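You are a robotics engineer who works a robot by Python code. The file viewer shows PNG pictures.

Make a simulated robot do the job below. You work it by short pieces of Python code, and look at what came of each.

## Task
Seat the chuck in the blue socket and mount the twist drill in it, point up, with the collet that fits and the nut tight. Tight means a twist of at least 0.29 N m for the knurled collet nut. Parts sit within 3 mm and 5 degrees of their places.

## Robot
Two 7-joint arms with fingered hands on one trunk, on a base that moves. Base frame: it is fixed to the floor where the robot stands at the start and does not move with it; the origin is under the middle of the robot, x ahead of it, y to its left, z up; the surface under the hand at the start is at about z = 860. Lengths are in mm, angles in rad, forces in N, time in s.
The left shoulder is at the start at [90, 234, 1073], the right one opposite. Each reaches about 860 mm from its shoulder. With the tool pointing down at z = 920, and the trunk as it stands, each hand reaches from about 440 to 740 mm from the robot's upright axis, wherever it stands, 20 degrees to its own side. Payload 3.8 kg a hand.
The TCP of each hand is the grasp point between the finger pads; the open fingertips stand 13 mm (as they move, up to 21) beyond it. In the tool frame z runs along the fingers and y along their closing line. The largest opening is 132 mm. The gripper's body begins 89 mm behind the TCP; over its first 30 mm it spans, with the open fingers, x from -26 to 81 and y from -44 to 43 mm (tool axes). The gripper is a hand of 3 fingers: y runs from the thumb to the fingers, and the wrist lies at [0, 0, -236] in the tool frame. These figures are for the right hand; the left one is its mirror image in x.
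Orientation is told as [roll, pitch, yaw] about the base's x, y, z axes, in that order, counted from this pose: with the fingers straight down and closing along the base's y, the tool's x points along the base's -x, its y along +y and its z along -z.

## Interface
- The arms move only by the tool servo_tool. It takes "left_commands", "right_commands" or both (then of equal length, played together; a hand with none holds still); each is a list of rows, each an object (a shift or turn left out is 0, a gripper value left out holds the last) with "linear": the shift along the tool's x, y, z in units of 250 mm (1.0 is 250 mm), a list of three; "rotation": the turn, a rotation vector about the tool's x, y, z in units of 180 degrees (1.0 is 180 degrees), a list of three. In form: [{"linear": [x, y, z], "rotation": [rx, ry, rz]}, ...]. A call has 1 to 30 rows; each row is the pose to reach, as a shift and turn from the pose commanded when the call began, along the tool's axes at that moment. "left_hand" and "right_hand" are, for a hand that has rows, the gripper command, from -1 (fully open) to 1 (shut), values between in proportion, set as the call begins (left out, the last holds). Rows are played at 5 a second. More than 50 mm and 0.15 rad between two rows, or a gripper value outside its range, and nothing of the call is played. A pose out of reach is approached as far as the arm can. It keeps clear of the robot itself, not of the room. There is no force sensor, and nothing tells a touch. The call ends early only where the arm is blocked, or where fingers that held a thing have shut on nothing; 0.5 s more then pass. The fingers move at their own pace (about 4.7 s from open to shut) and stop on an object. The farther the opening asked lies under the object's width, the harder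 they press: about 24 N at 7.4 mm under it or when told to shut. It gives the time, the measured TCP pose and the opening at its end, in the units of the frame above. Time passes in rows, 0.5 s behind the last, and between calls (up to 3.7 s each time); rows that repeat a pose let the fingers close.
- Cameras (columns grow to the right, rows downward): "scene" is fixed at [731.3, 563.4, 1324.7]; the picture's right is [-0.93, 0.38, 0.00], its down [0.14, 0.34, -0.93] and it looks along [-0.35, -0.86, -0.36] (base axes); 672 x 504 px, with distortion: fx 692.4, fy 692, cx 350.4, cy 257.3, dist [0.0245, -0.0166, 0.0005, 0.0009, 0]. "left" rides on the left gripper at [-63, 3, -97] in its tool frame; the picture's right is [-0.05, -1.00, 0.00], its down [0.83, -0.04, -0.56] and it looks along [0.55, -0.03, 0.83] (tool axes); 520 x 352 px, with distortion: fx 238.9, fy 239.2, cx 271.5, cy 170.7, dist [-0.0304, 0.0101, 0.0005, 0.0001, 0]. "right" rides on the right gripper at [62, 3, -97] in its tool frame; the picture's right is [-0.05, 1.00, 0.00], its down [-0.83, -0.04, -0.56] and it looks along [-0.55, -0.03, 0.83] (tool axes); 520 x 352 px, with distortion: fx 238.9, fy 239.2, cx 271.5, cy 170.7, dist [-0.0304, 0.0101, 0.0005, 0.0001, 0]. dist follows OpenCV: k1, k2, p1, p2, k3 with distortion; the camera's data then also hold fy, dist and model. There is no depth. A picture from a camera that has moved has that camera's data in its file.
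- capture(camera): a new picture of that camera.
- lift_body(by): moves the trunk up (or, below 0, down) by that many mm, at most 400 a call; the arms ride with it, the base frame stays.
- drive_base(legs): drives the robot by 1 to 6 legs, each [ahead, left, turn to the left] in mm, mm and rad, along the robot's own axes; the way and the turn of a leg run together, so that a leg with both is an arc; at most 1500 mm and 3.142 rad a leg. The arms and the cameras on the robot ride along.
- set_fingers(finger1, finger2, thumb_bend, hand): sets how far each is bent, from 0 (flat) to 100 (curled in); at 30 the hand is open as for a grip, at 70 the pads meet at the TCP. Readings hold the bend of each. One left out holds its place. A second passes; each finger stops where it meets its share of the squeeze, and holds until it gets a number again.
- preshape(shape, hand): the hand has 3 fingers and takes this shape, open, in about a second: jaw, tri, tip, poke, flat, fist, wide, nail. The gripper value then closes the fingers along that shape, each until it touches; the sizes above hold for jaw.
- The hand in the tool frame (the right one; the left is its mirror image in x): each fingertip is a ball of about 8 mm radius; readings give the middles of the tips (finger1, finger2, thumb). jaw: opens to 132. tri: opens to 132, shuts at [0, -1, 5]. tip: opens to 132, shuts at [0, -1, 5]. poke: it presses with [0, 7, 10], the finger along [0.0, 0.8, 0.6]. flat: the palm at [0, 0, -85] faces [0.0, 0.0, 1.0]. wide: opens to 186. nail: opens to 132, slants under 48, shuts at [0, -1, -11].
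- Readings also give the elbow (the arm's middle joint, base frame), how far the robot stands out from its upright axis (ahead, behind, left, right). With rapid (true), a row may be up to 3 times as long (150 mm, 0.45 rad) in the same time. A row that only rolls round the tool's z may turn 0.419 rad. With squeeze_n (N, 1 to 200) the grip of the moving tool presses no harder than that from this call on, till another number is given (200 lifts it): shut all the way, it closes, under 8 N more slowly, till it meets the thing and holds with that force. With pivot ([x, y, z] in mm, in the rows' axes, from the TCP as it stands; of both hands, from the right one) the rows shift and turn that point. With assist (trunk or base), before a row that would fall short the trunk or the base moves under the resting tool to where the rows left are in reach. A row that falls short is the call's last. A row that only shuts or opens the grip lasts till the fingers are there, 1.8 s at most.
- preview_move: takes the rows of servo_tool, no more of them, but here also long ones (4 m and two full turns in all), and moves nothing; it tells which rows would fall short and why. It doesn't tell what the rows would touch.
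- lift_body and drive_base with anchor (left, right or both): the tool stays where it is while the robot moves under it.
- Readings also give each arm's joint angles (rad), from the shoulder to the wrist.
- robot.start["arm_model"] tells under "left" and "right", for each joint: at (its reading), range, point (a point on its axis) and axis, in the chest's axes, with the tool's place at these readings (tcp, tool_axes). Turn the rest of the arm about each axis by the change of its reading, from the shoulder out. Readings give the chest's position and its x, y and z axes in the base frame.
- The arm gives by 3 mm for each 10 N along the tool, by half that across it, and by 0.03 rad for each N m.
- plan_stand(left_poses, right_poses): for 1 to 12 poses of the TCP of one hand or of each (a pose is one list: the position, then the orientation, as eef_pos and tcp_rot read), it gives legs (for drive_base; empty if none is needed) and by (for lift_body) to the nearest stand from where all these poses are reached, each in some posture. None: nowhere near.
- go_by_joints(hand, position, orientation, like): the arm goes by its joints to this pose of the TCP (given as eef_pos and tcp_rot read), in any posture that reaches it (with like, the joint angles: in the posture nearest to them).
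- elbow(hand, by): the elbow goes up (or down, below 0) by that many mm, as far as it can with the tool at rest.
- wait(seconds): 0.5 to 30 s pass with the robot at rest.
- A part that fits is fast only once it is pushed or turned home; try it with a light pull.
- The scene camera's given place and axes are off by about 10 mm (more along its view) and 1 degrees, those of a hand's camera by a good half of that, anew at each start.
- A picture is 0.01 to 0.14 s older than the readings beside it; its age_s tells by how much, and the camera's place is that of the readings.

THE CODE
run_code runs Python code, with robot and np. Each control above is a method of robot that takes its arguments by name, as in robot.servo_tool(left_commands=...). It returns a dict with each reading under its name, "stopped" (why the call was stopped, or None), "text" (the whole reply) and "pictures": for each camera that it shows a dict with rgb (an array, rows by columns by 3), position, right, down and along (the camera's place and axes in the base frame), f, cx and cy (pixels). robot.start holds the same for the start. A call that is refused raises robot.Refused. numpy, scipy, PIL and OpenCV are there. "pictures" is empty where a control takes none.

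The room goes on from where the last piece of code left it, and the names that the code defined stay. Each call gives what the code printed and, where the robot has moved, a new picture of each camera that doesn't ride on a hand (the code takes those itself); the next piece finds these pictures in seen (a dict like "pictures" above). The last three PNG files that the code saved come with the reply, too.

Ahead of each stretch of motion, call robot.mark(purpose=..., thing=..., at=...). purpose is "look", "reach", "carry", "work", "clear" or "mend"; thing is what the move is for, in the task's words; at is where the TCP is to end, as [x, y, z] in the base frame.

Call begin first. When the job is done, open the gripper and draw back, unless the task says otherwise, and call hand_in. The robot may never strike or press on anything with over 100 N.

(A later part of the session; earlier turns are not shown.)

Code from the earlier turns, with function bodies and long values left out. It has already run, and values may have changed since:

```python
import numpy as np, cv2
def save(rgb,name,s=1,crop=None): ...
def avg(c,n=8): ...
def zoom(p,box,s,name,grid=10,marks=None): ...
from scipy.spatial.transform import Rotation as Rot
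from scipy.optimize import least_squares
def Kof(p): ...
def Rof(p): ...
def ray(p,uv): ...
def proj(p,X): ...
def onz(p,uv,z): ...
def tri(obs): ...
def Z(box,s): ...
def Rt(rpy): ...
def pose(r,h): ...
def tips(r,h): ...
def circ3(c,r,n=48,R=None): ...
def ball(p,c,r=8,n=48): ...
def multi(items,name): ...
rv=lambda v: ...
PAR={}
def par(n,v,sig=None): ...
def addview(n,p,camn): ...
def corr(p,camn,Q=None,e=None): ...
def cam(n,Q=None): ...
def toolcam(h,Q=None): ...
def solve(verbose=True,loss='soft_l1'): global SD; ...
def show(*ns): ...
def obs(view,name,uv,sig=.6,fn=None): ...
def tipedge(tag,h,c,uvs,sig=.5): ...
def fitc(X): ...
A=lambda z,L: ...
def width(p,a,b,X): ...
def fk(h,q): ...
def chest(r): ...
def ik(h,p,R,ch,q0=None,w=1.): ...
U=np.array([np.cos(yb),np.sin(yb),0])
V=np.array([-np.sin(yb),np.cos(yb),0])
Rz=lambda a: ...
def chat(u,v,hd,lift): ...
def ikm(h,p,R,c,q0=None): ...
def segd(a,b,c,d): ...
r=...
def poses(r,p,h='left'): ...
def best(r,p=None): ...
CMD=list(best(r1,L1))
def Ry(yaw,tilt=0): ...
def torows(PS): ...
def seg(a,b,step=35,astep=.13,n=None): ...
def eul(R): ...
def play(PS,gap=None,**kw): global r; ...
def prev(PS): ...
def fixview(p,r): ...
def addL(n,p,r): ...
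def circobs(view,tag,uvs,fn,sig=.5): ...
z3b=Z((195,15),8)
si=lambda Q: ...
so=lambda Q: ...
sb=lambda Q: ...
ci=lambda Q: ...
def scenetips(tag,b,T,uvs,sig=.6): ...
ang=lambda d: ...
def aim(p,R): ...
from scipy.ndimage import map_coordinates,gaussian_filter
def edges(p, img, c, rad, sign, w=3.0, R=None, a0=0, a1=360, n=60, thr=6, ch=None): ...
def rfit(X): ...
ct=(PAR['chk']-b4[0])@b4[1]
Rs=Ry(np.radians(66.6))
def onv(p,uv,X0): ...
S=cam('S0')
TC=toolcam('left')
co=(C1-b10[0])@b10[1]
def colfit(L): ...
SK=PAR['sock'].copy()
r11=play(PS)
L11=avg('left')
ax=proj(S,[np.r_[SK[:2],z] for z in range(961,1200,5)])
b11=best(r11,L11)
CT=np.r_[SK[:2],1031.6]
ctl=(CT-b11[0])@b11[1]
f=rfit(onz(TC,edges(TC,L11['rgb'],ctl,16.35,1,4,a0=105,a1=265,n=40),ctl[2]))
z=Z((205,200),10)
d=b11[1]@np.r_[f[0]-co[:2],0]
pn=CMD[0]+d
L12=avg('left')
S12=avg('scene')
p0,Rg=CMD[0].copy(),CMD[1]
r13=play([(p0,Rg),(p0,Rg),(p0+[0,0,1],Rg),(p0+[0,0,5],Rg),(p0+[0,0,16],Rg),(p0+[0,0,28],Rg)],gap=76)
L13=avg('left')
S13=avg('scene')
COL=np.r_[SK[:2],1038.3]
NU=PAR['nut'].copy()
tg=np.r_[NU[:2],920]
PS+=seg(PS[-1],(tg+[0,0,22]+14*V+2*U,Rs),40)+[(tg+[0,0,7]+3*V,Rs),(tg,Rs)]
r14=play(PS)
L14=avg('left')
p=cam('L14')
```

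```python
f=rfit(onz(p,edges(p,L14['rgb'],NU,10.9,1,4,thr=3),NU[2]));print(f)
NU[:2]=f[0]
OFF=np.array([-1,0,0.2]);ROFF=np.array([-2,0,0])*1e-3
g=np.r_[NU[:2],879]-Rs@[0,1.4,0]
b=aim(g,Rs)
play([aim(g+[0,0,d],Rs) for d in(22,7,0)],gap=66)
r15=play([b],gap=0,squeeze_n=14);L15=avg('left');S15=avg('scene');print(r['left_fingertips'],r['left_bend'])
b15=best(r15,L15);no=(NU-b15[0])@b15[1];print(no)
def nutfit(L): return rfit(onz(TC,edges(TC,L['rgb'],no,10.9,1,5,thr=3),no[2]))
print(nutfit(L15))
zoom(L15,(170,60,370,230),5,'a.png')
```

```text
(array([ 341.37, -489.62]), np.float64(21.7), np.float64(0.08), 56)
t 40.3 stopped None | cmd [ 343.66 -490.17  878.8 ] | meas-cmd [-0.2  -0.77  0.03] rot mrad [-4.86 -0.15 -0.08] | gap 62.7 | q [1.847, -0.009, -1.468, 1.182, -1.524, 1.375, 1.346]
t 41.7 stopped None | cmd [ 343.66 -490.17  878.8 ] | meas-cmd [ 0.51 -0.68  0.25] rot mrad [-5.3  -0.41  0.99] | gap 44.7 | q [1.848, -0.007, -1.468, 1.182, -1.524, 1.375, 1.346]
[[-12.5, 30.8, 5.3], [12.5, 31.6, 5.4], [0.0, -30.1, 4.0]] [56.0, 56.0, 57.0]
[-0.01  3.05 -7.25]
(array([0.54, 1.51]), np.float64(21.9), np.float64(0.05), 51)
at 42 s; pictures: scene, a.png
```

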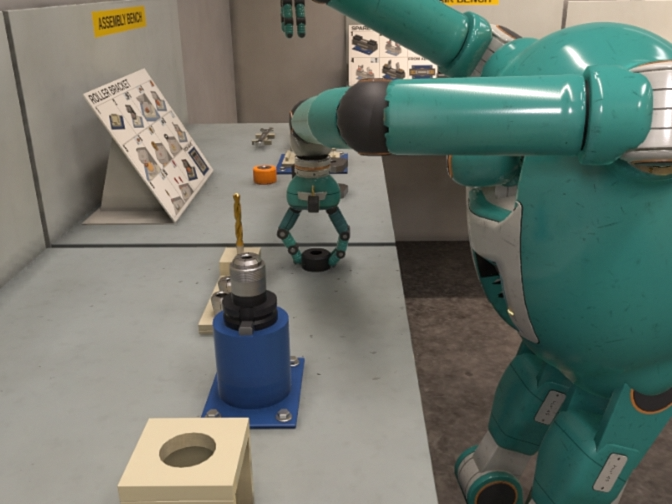

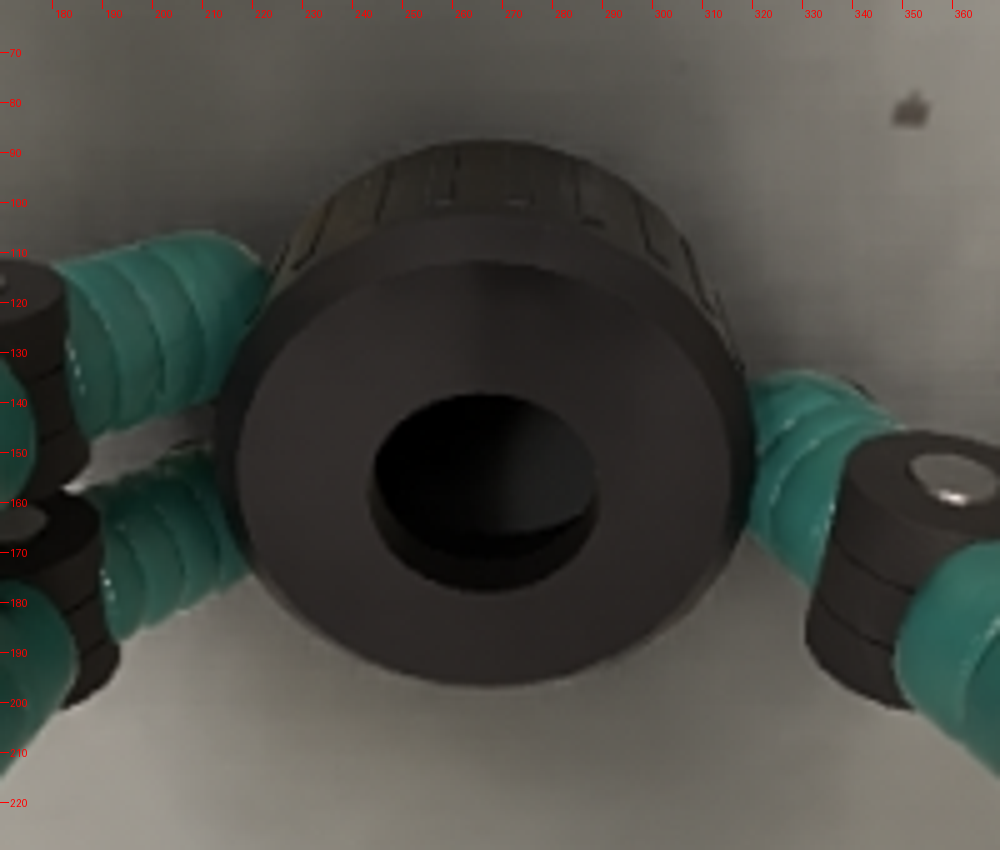

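```python
no[:2]=nutfit(L15)[0]
AX=np.array([550.5,-145.9,0])
Y0=np.radians(156.6);Rw=Ry(Y0)
OFF=np.array([.8,.3,-1.]);ROFF=np.array([0,-2,0])*1e-3
tg=AX+[0,0,1065]-Rw@np.r_[no[:2],0]
robot.mark(purpose='carry',thing='collet nut',at=list(tg))
p0,Rg=CMD[0].copy(),CMD[1]
PS=[(p0+[0,0,d],Rg) for d in(8,25)]+[(p0+[0,0,52]+14*V,Rz(.06)@Rg)]
PS+=seg(PS[-1],aim(tg+[0,0,6]-66*V-10*U,Rz(-.22)@Rw),38)+[aim(tg+[0,0,10]-32*V-4*U,Rz(-.11)@Rw),aim(tg+[0,0,6]-8*V-U,Rz(-.03)@Rw),aim(tg,Rw)]
r16=play(PS);L16=avg('left');S16=avg('scene');print(nutfit(L16))
def gam(p,g=.55):
    o=dict(p);o['rgb']=(255*(p['rgb']/255.)**g).astype(np.uint8);return o
b16=best(r16,L16);nt=b16[0]+b16[1]@no;addL('L16',L16,r16)
ax=proj(S,[AX+[0,0,z] for z in range(961,1200,5)])
zoom(gam(L16),(180,10,360,210),5,'a.png',marks=[proj(cam('L16'),circ3(AX+[0,0,zz],rr)) for zz,rr in[(961.1,43.9),(985.8,31.5)]]);zoom(gam(S16),(205,200,290,300),10,'b.png',marks=[ax,proj(S,circ3(nt,10.9)),proj(S,circ3(nt-[0,0,3],26)),proj(S,circ3(nt-[0,0,26],26))]);print(nt)
```

```text
t 45.5 stopped None | cmd [ 549.8 -144.6 1066. ] | meas-cmd [-0.34  0.38 -1.38] rot mrad [0.78 0.47 1.27] | gap 44.6 | q [1.895, 1.063, -1.368, 1.595, -1.286, 1.625, 2.309]
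(array([0.38, 1.59]), np.float64(21.6), np.float64(0.4), 35)
[ 549.38 -145.82 1071.87]
at 45 s; pictures: scene, a.png, b.png
```

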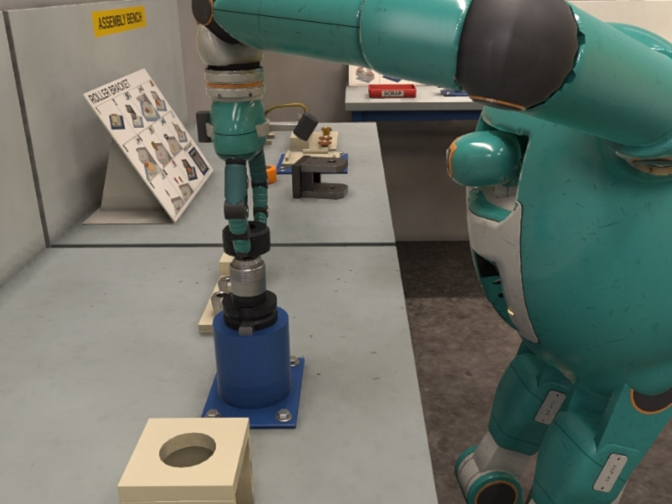

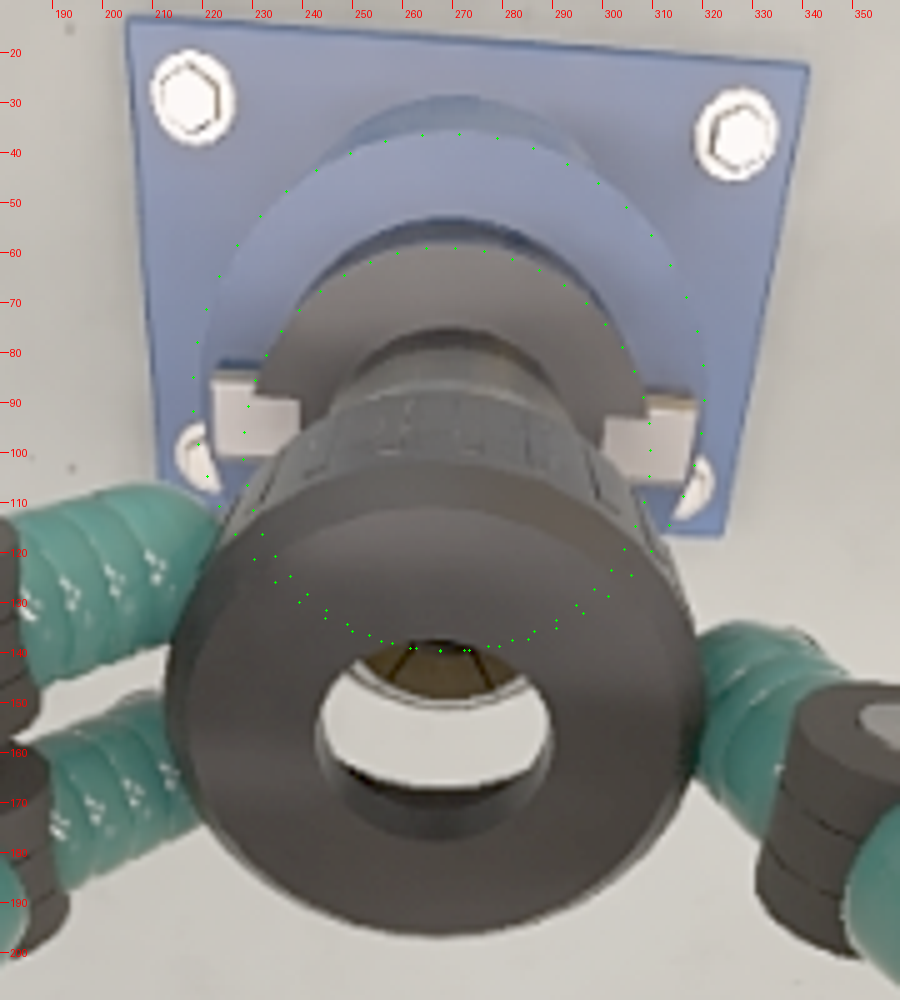

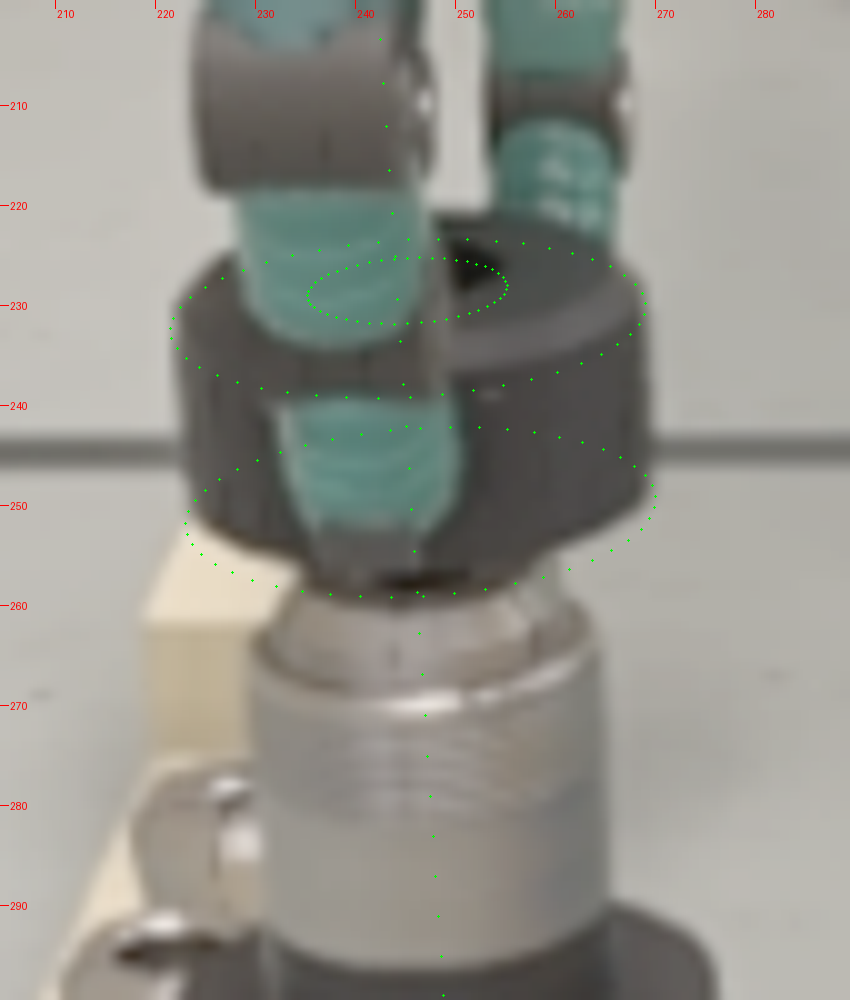

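```python
def axis_tool(L,b,a0=110,a1=250):
    out=[]
    for zz,rr,chn in[(985.8,31.5,(-1,0,1))]:
        c=(AX+[0,0,zz]-b[0])@b[1];E=edges(TC,L['rgb'],c,rr,1,3,a0=a0,a1=145,n=15,ch=chn);E2=edges(TC,L['rgb'],c,rr,1,3,a0=215,a1=a1,n=15,ch=chn)
        X=onz(TC,np.r_[E,E2],c[2]);s=least_squares(lambda q:np.linalg.norm(X[:,:2]-q,axis=1)-rr,c[:2],loss='soft_l1',f_scale=.2)
        out.append(s.x-c[:2]);print('flange offset in tool',s.x-c[:2],s.fun.std().round(2),len(X))
    return out[0]
e=axis_tool(L16,b16)
no[:2]=[.45,1.55]
d=AX+b16[1]@np.r_[e,0]-(b16[0]+b16[1]@no);print(d@U,d@V)
d=1.4*U+np.clip(d@V,0,1.5)*V
pn=CMD[0]+d;Rg=CMD[1]
robot.mark(purpose='carry',thing='collet nut',at=[pn[0],pn[1],1044])
r17=play([(np.r_[pn[:2],zz],Rg) for zz in(1060,1054,1049,1045)]);L17=avg('left');S17=avg('scene');print(nutfit(L17),r['left_fingertips'])
def nutshow(r,L,Sx):
    b=best(r,L);nt=b[0]+b[1]@no;print('nut top by hand',nt)
    zoom(gam(L),(180,10,360,210),5,'a.png');zoom(gam(Sx),(205,210,290,310),10,'b.png',marks=[ax,proj(S,circ3(nt-[0,0,3],26)),proj(S,circ3(nt-[0,0,26],26))])
nutshow(r17,L17,S17)
```

```text
flange offset in tool [-0.75 -0.23] 0.26 27
0.40563021144851524 0.643539375799558
t 46.7 stopped None | cmd [ 551.34 -144.56 1045.  ] | meas-cmd [ 0.71  0.13 -0.88] rot mrad [ 2.23  1.96 -0.46] | gap 44.6 | q [1.862, 1.056, -1.381, 1.606, -1.312, 1.59, 2.311]
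(array([0.47, 1.53]), np.float64(21.9), np.float64(0.06), 52) [[-12.5, 30.8, 5.3], [12.5, 31.6, 5.4], [0.0, -30.1, 4.0]]
nut top by hand [ 551.87 -146.05 1051.37]
at 47 s; pictures: scene, a.png, b.png
```

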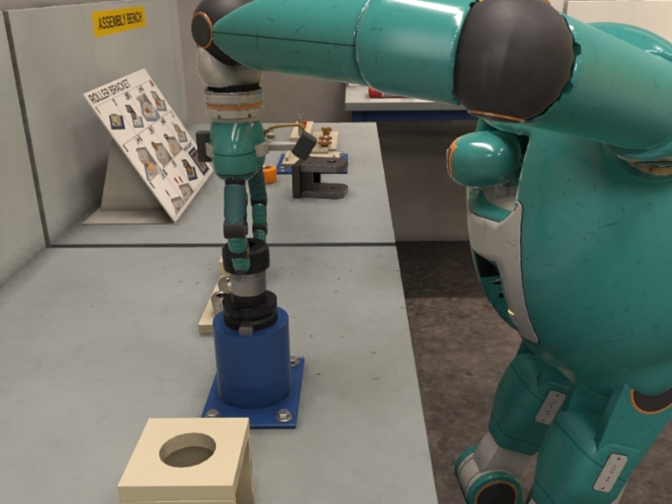

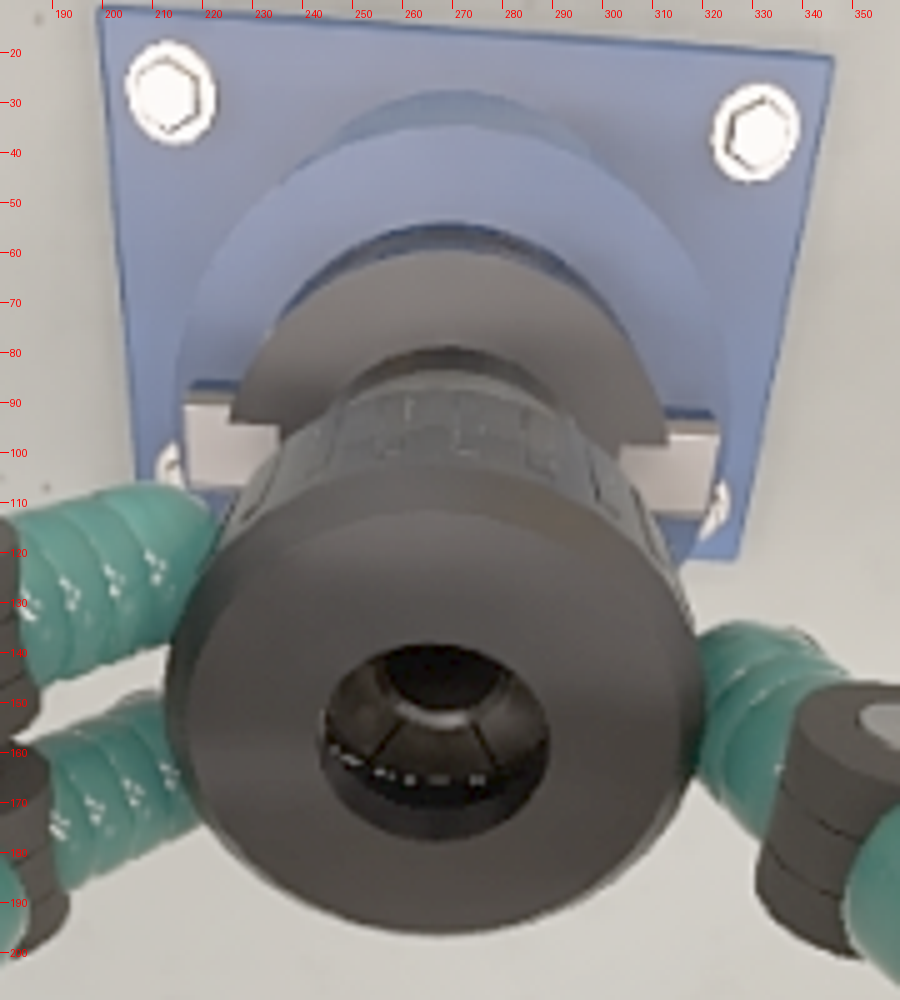

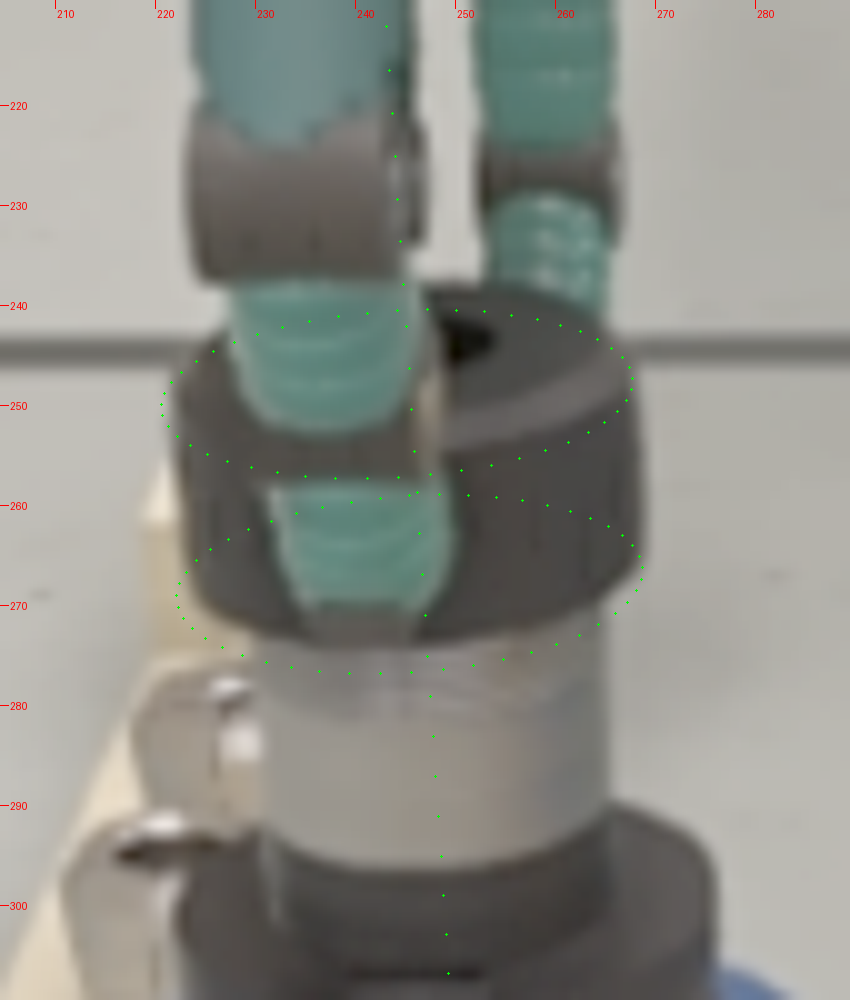

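```python
pn=CMD[0]-0.8*U
r18=play([(np.r_[pn[:2],zz],Rg) for zz in(1042.5,1040)]);L18=avg('left');S18=avg('scene');print(nutfit(L18),r['left_fingertips'])
nutshow(r18,L18,S18)
```

```text
t 47.2 stopped None | cmd [ 550.61 -144.24 1040.  ] | meas-cmd [1.07 0.33 1.65] rot mrad [-0.5  -0.86 -0.54] | gap 44.6 | q [1.855, 1.059, -1.381, 1.614, -1.316, 1.581, 2.313]
(array([0.54, 1.31]), np.float64(21.9), np.float64(0.05), 46) [[-12.5, 30.8, 5.3], [12.5, 31.6, 5.4], [0.0, -30.1, 4.0]]
nut top by hand [ 551.48 -145.51 1048.9 ]
at 47 s; pictures: scene, a.png, b.png
```

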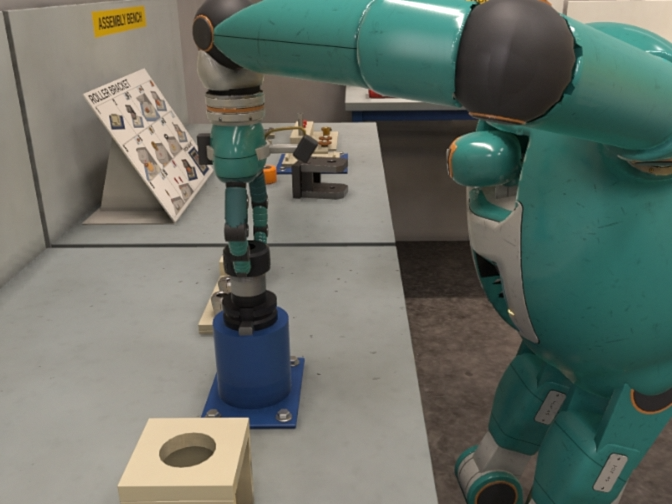

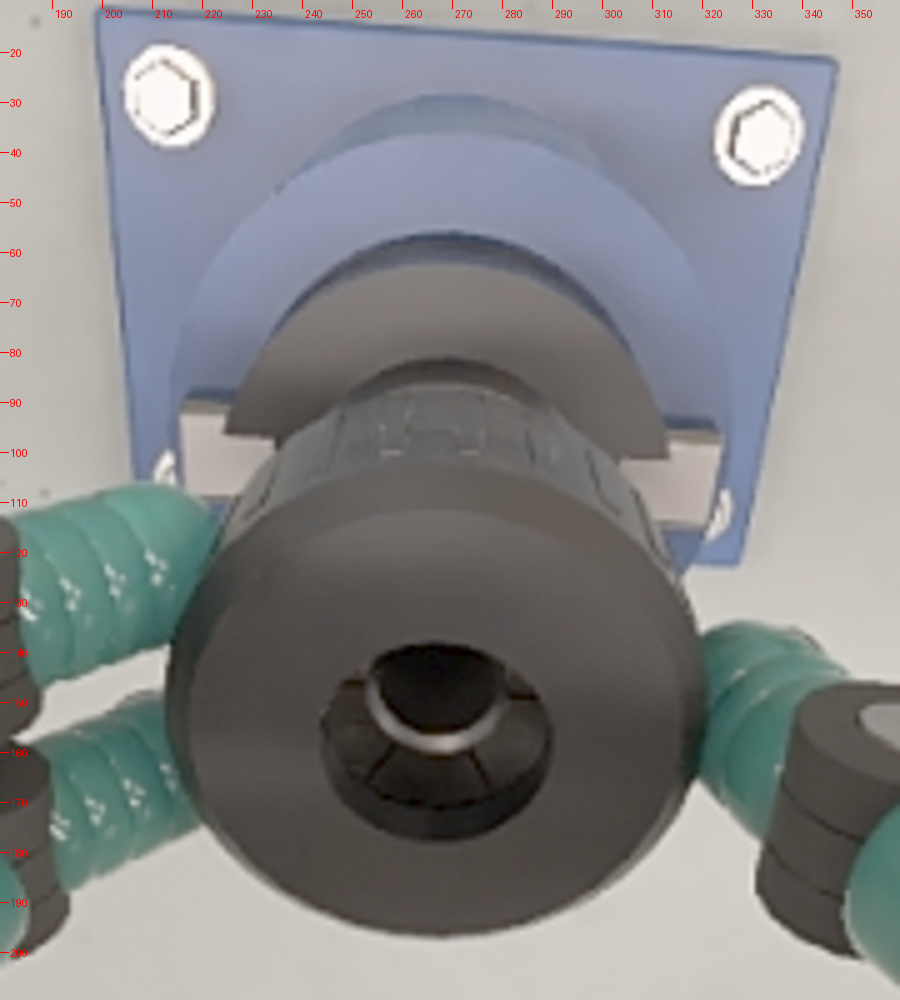

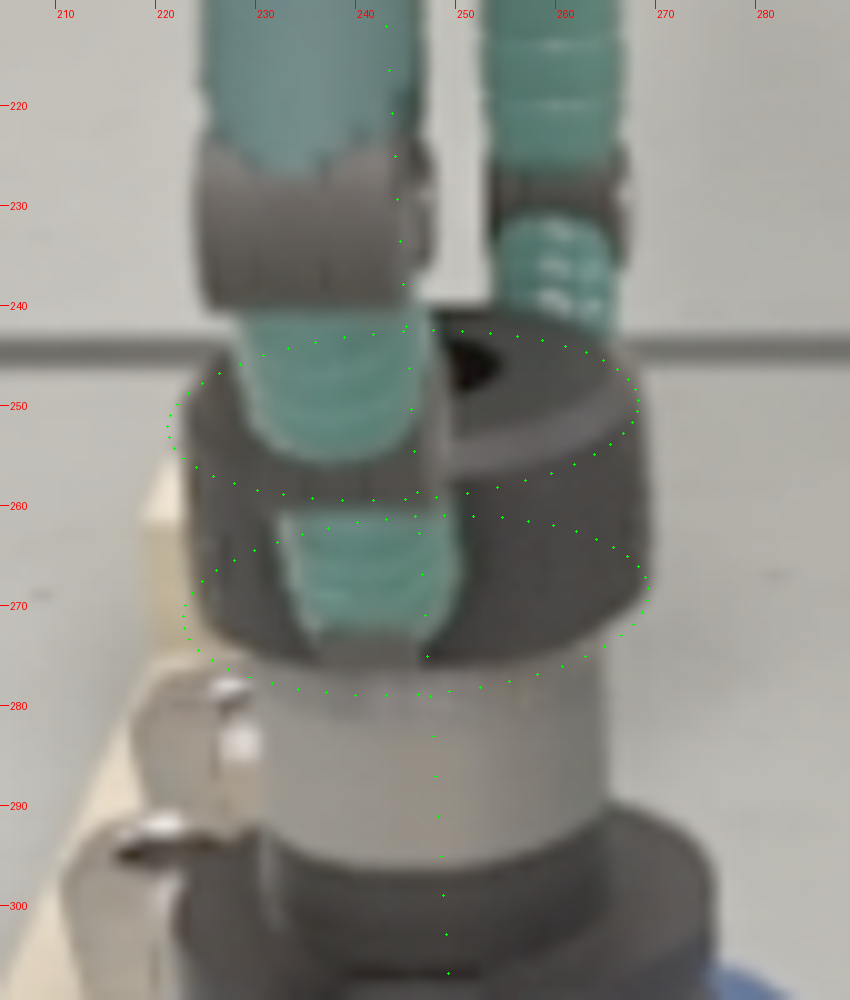

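```python
def roll(angle,dz=0,step=.3,piv=(0.4,1.5,0),gap=None,lead=0,**kw):
    # turn about the tool's z through piv; positive is clockwise from above
    global r
    n=int(np.ceil(abs(angle)/step));p0,Rc=CMD[0].copy(),CMD[1];piv=np.array(piv,float)
    fr=[0.]*lead+[i/n for i in range(1,n+1)]
    rows=[{'linear':[0,0,dz*f/250],'rotation':[0,0,angle*f/np.pi]} for f in fr]
    if gap is not None: kw['left_hand']=float(np.clip(1-gap/66,-1,1))
    r=robot.servo_tool(left_commands=rows,pivot=list(map(float,piv)),**kw)
    R1_=Rc@rv([0,0,angle]);CMD[0]=p0+Rc@(piv+[0,0,dz])-R1_@piv;CMD[1]=R1_
    b=best(r,robot.capture(camera='left')['pictures']['left'])
    print('t',r['t'],'stopped',r['stopped'],'| cmd',CMD[0],np.degrees(eul(CMD[1])),'| meas-cmd',b[0]-CMD[0],'rot mrad',1e3*Rot.from_matrix(b[1]@CMD[1].T).as_rotvec(),'| gap',r['left_finger_gap'],'| q',r['left_joint angles'])
    if r['stopped']: print(r['text'])
    return r
robot.mark(purpose='work',thing='collet nut',at=list(CMD[0]))
r19=roll(np.radians(270),0);L19=avg('left');S19=avg('scene');print(nutfit(L19),r['left_fingertips'])
nutshow(r19,L19,S19)
```

```text
t 50.9 stopped None | cmd [ 548.84 -145.55 1040.  ] [  -0.11   -0.05 -113.4 ] | meas-cmd [ 0.86 -0.83  0.47] rot mrad [-2.5  -0.62  1.63] | gap 45.0 | q [1.688, 1.016, -1.121, 1.621, -1.438, 1.728, -2.358]
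(array([0.94, 1.06]), np.float64(22.0), np.float64(0.06), 42) [[-12.1, 30.6, 5.5], [12.5, 31.6, 5.4], [0.0, -30.1, 4.0]]
nut top by hand [ 551.32 -146.56 1047.72]
at 51 s; pictures: scene, a.png, b.png
```

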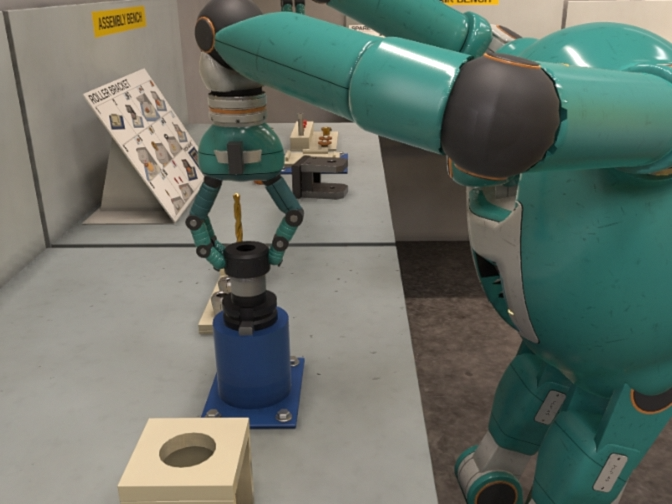

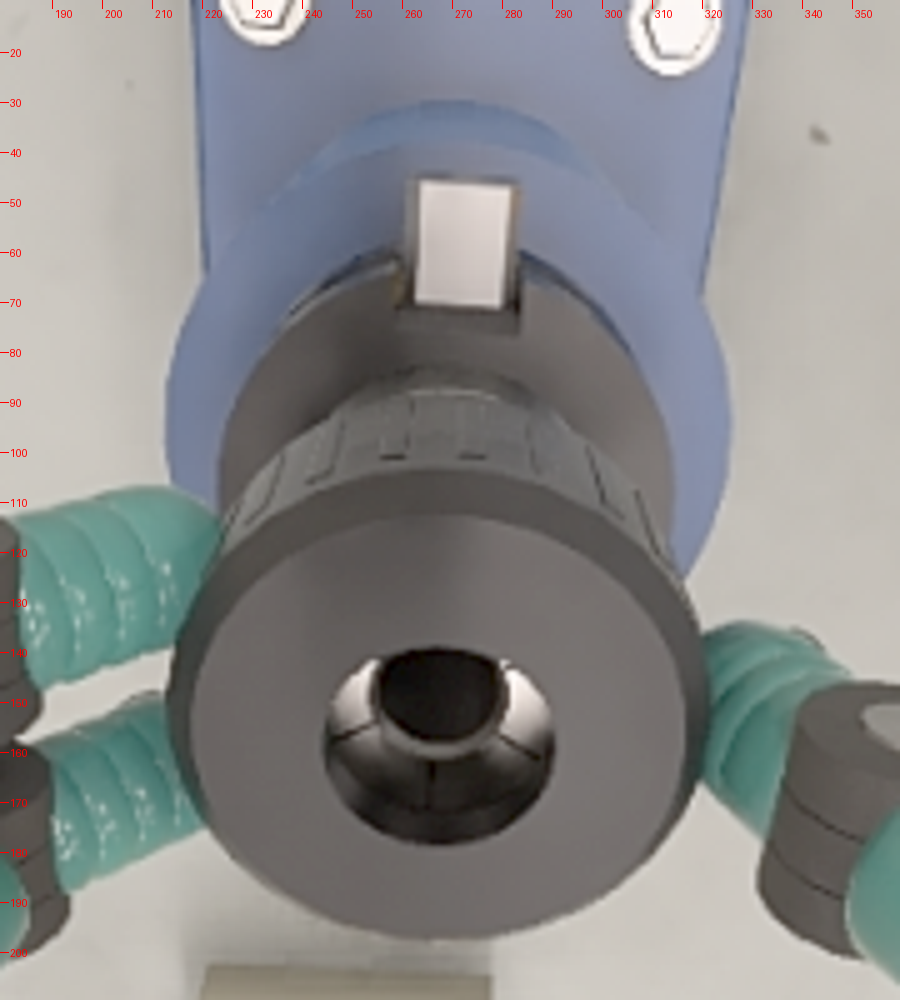

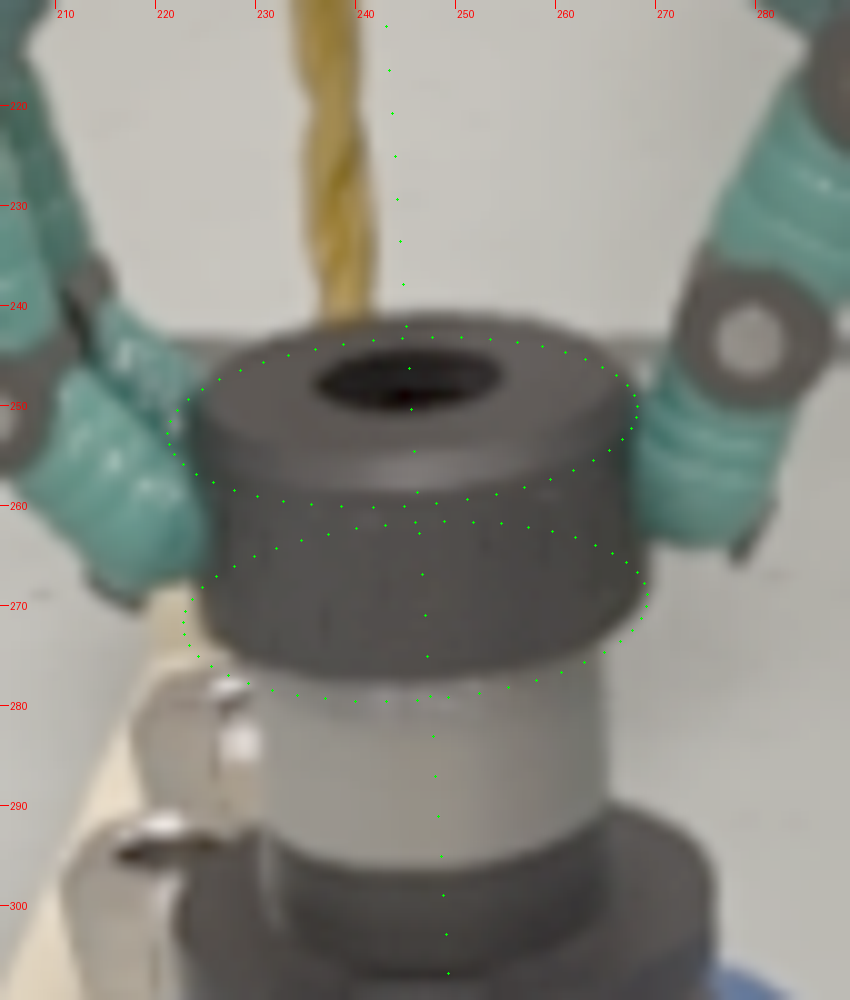

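```python
def nutz(Sx,cols=range(252,260)):
    G=Sx['rgb'].astype(float).mean(2);o=[]
    for c in cols:
        g=G[268:288,c];lo=g[:2].mean();hi=g[-3:].mean();m=(lo+hi)/2;k=np.argmax(g>m);o.append(268+k-1+(m-g[k-1])/(g[k]-g[k-1]))
    return np.mean(o)
ppm=abs(np.diff(proj(S,[AX+24*V+[0,0,1024],AX+24*V+[0,0,1025]]),axis=0)[0,1]);print(ppm)
z18=nutz(S18)
print([round((nutz(s)-z18)/ppm,2) for s in(S17,S18,S19)])
it=[]
for L,dep in[(L17,13.8),(L18,11),(L19,9.7)]:
    c=np.r_[nutfit(L)[0],no[2]]
    it.append((gam(L,.45),(240,132,295,185),8,[proj(TC,circ3(c,10.95)),proj(TC,circ3(c+[0,0,5],10.95)),proj(TC,circ3(c+[0,0,dep],7.1)),proj(TC,circ3(c+[0,0,dep],13.6))]))
multi(it,'a.png');multi([i[:3] for i in it],'b.png')
c=np.r_[nutfit(L15)[0],no[2]]
multi([(gam(L,.45),(240,132,295,185),10,[proj(TC,circ3(c,10.95)),proj(TC,circ3(c+[0,0,5],10.95)),proj(TC,circ3(c+[0,0,25],20.3))]) for L in(L15,L16)],'c.png')
```

```text
0.8356811254918739
[np.float64(-3.7), np.float64(0.0), np.float64(1.05)]
at 51 s; pictures: a.png, b.png, c.png
```

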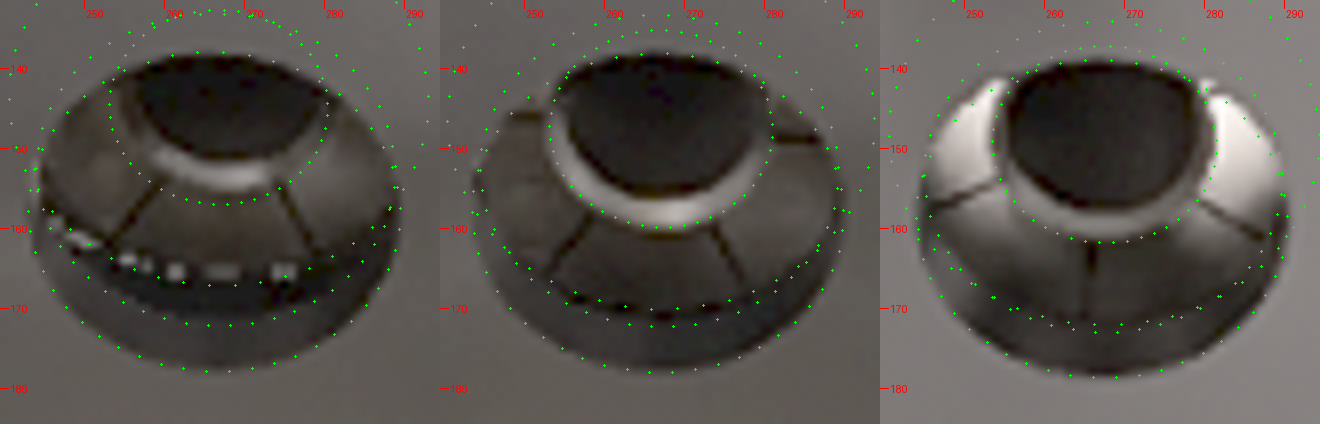

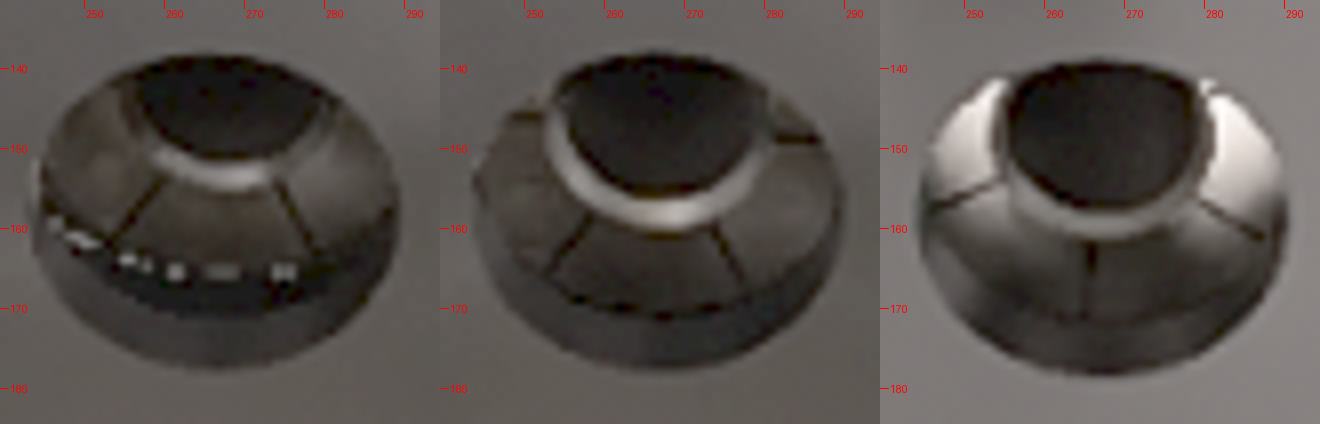

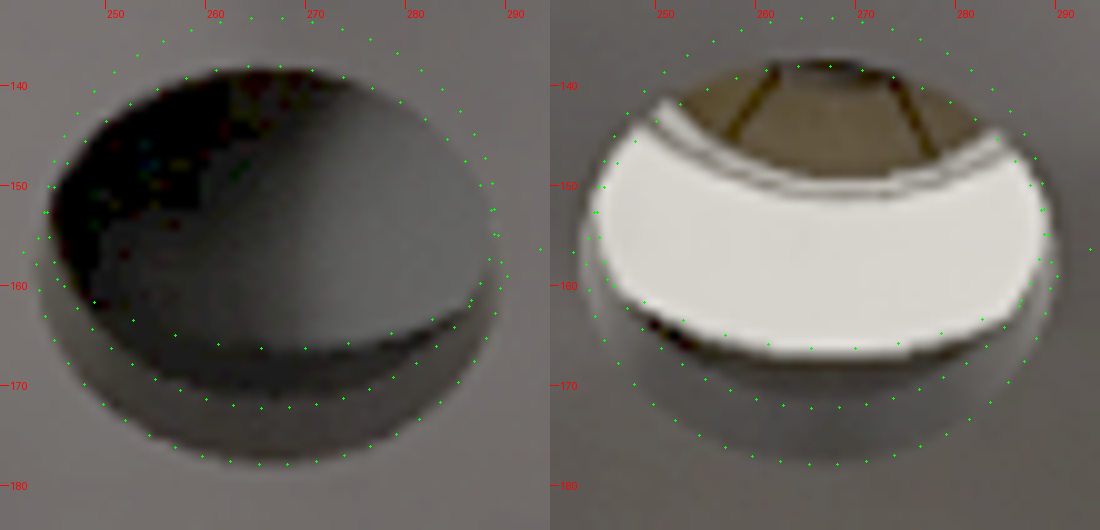

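```python
p=cam('L3');z=Z((160,0),5)
for dep in(33,40,46,52,58):
    X=onz(p,A(z3b,[(505,783),(384,660),(632,680),(420,745),(595,750)]),1031.1-dep);f=fitc(X)
    Y=onz(TC,A(z,[(535,797),(440,735),(635,760)]),ct[2]+dep)
    print(dep,f[0]-PAR['chk'][:2],f[1],np.linalg.norm(Y[:,:2]-[1.5,1],axis=1))
for L in (L18,L19):
    c=np.r_[nutfit(L)[0],no[2]]
    for dep in(9,10,11,12):
        E=edges(TC,L['rgb'],c+[0,0,10.3],7.1,-1,3,a0=-40,a1=40,n=20,thr=3);X=onz(TC,E,c[2]+dep);print(dep,np.median(np.linalg.norm(X[:,:2]-c[:2],axis=1)).round(2),end=' | ')
    print()
c=np.r_[nutfit(L15)[0],no[2]]
E=edges(TC,gam(L15,.45)['rgb'],c+[0,0,6],10.95,1,2,a0=-40,a1=60,n=20,thr=3)
for dep in(5,6,7):print(dep,np.median(np.linalg.norm(onz(TC,E,c[2]+dep)[:,:2]-c[:2],axis=1)))
```

```text
33 [-0.5   0.53] 24.5 [12.95 12.58 13.21]
40 [-2.39  1.61] 25.5 [17.19 15.08 16.23]
46 [-4.01  2.53] 26.2 [20.81 17.6  19.09]
52 [-5.63  3.45] 27.0 [24.44 20.35 22.11]
58 [-7.25  4.38] 27.8 [28.07 23.24 25.23]
9 5.85 | 10 6.41 | 11 6.97 | 12 7.56 | 
9 6.18 | 10 6.75 | 11 7.35 | 12 7.96 | 
5 10.530782288433754
6 11.074325596999516
7 11.707475351519461
at 51 s; pictures: none, as the robot has not moved
```

```python
robot.mark(purpose='work',thing='collet nut',at=list(CMD[0]))
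roll(np.radians(-292),0,step=.41,gap=62,lead=1);La=avg('left',4);Sa=avg('scene',4);print(nutfit(La),(nutz(Sa)-z18)/ppm)
try: r20=roll(np.radians(310),1.3,step=.35,gap=0,lead=1,squeeze_n=5)
except robot.Refused as e:
    print(e);r20=roll(np.radians(310),0,step=.35,gap=0,lead=1,squeeze_n=5)
L20=avg('left');S20=avg('scene');print(nutfit(L20),(nutz(S20)-z18)/ppm,r['left_fingertips'])
multi([(gam(L),(205,75,330,205),5) for L in(La,L20)],'a.png');zoom(gam(S20),(205,210,290,310),8,'b.png')
```

```text
t 55.0 stopped None | cmd [ 550.02 -144.27 1040.  ] [  0.    -0.11 178.6 ] | meas-cmd [-0.68 -1.25 -0.49] rot mrad [-4.4   1.94  5.14] | gap 61.4 | q [1.868, 1.061, -1.415, 1.62, -1.302, 1.555, 2.702]
(array([2.13, 0.14]), np.float64(22.4), np.float64(0.08), 37) -9.046436869249812
t 59.6 stopped None | cmd [ 548.99 -145.09 1038.7 ] [  -0.09   -0.08 -131.4 ] | meas-cmd [ 0.93 -1.02 -0.55] rot mrad [ 1.45 -4.57 -1.5 ] | gap 44.7 | q [1.672, 1.009, -1.112, 1.62, -1.454, 1.731, -2.677]
(array([1.26, 0.13]), np.float64(22.1), np.float64(0.09), 40) 2.192550451607545 [[-11.7, 30.8, 5.6], [12.6, 29.6, 5.1], [0.0, -32.3, 4.8]]
at 60 s; pictures: scene, a.png, b.png
```

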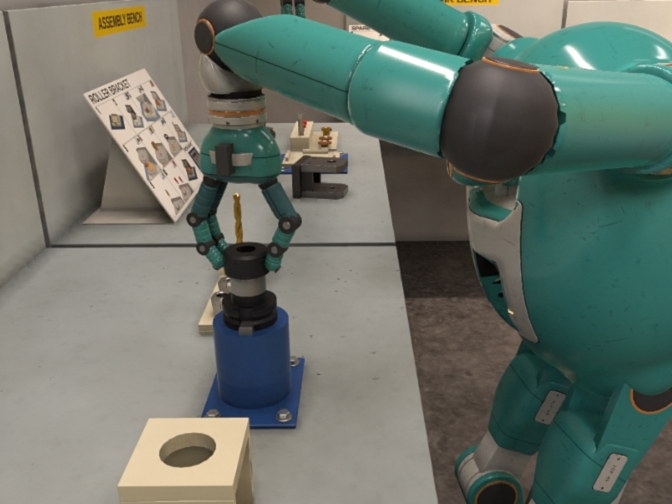

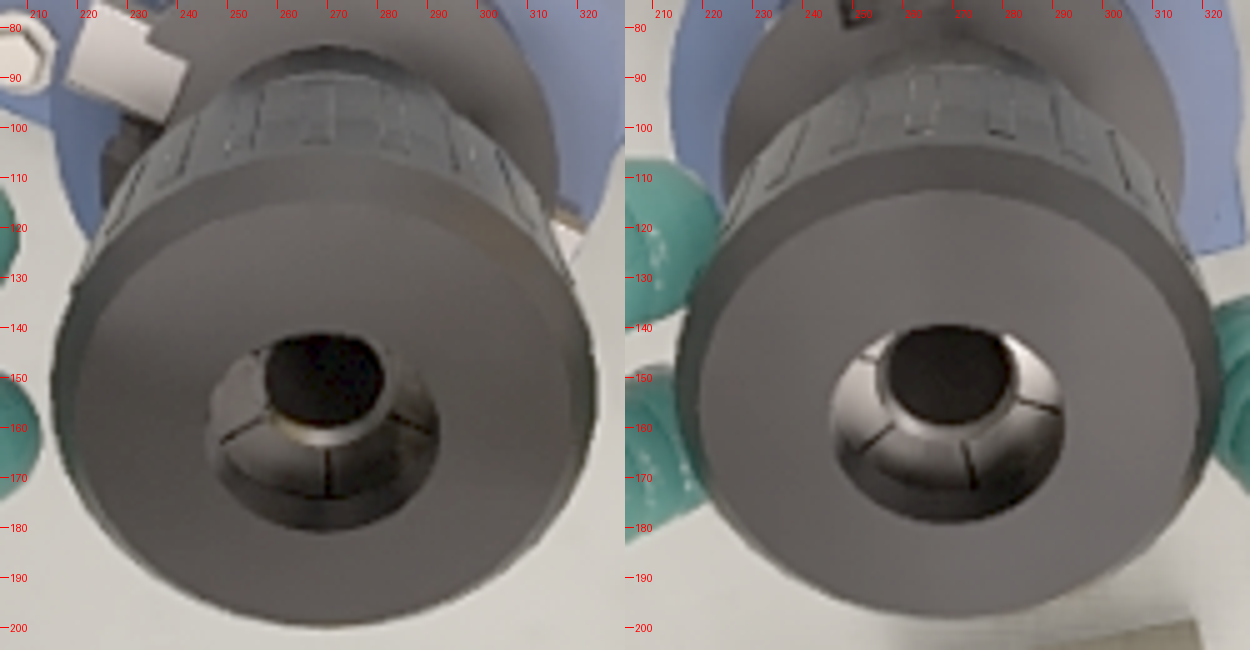

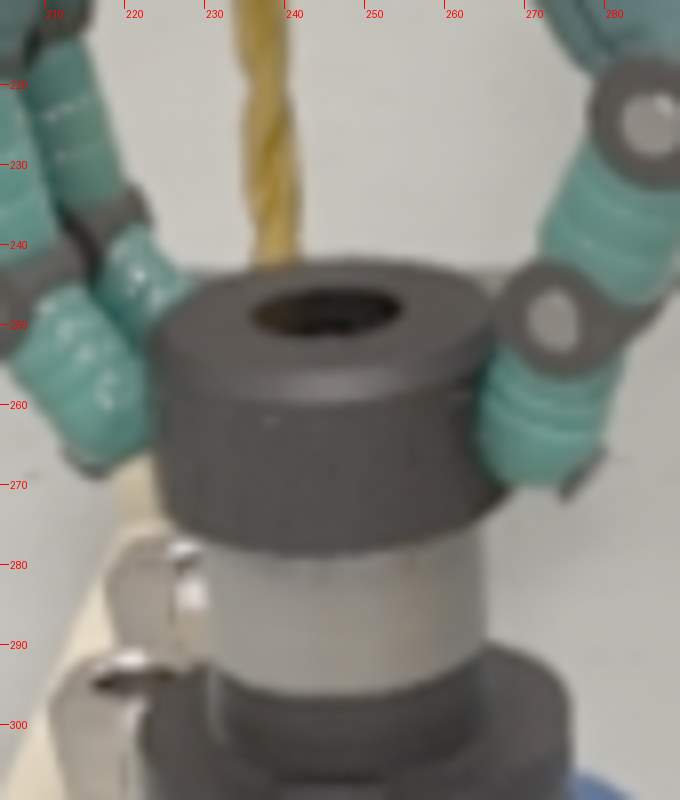

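```python
def nutz2(Sx,cols=range(234,261)):
    G=(Sx['rgb'].astype(float)/255).mean(2);o=[]
    for c in cols:
        g=G[266:290,c];d=np.diff(g);k=gaussian_filter(d,1).argmax();w=np.arange(k-2,k+3);o.append(266.5+(d[w]*w).sum()/d[w].sum())
    return np.array(o)
d=(nutz2(S20)-nutz2(S19))/ppm;print(d,d.mean())
d=(nutz2(S19,range(249,262))-nutz2(S18,range(249,262)))/ppm;print(d,d.mean())
def coldepth(L):
    f=nutfit(L);c=np.r_[f[0],no[2]]
    E=edges(TC,L['rgb'],c+[0,0,9.5],7.1,-1,3.5,a0=-35,a1=35,n=20,thr=3)
    ds=np.arange(5,14,.1);rr=[np.median(np.linalg.norm(onz(TC,E,c[2]+dep)[:,:2]-c[:2],axis=1)) for dep in ds]
    return round(np.interp(7.1,rr,ds),2),len(E)
print([coldepth(L) for L in(L18,L19,La,L20)])
```

```text
[1.43 1.21 1.16 1.22 1.27 1.83 1.92 1.84 1.93 1.84 1.75 1.72 1.85 1.47 1.24 1.15 0.99 1.13 1.24 1.22 1.34 1.29 1.07 1.05 0.95 0.7  0.9 ] 1.3607378286030354
[1.68 1.57 1.3  1.12 1.05 0.65 0.69 0.86 1.17 1.11 1.29 1.22 1.36] 1.1594589155548998
[(np.float64(11.21), 20), (np.float64(10.6), 20), (np.float64(9.93), 20), (np.float64(8.99), 15)]
at 60 s; pictures: none, as the robot has not moved
```

```python
CMD0=CMD[0].copy()
roll(np.radians(-310),0,step=.41,gap=62,lead=1);La=avg('left',4);Sa=avg('scene',4);print(nutfit(La))
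r21=roll(np.radians(310),1.3,step=.35,gap=0,lead=1,squeeze_n=5)
L21=avg('left');S21=avg('scene');print(nutfit(L21),((nutz2(S21)-nutz2(S20))/ppm).mean(),r['left_fingertips'],coldepth(La),coldepth(L21))
multi([(gam(L),(205,75,330,205),5) for L in(La,L21)],'a.png');zoom(gam(S21),(205,210,290,310),8,'b.png')
```

```text
t 63.9 stopped None | cmd [ 550.01 -144.27 1038.7 ] [  0.    -0.11 178.6 ] | meas-cmd [-0.12 -1.77 -0.48] rot mrad [0.11 1.14 2.09] | gap 61.6 | q [1.874, 1.061, -1.417, 1.62, -1.302, 1.557, 2.698]
(array([ 1.55, -0.14]), np.float64(21.9), np.float64(0.24), 41)
t 68.6 stopped None | cmd [ 548.98 -145.09 1037.4 ] [  -0.09   -0.08 -131.4 ] | meas-cmd [-0.14 -0.05 -1.16] rot mrad [ 0.81 -2.87 -2.74] | gap 44.9 | q [1.67, 1.011, -1.11, 1.623, -1.454, 1.731, -2.676]
(array([1.81, 0.84]), np.float64(22.2), np.float64(0.06), 36) 1.312107657492447 [[-12.2, 31.5, 4.5], [12.5, 31.5, 4.8], [0.0, -30.9, 4.4]] (np.float64(9.01), 20) (np.float64(7.58), 8)
at 69 s; pictures: scene, a.png, b.png
```

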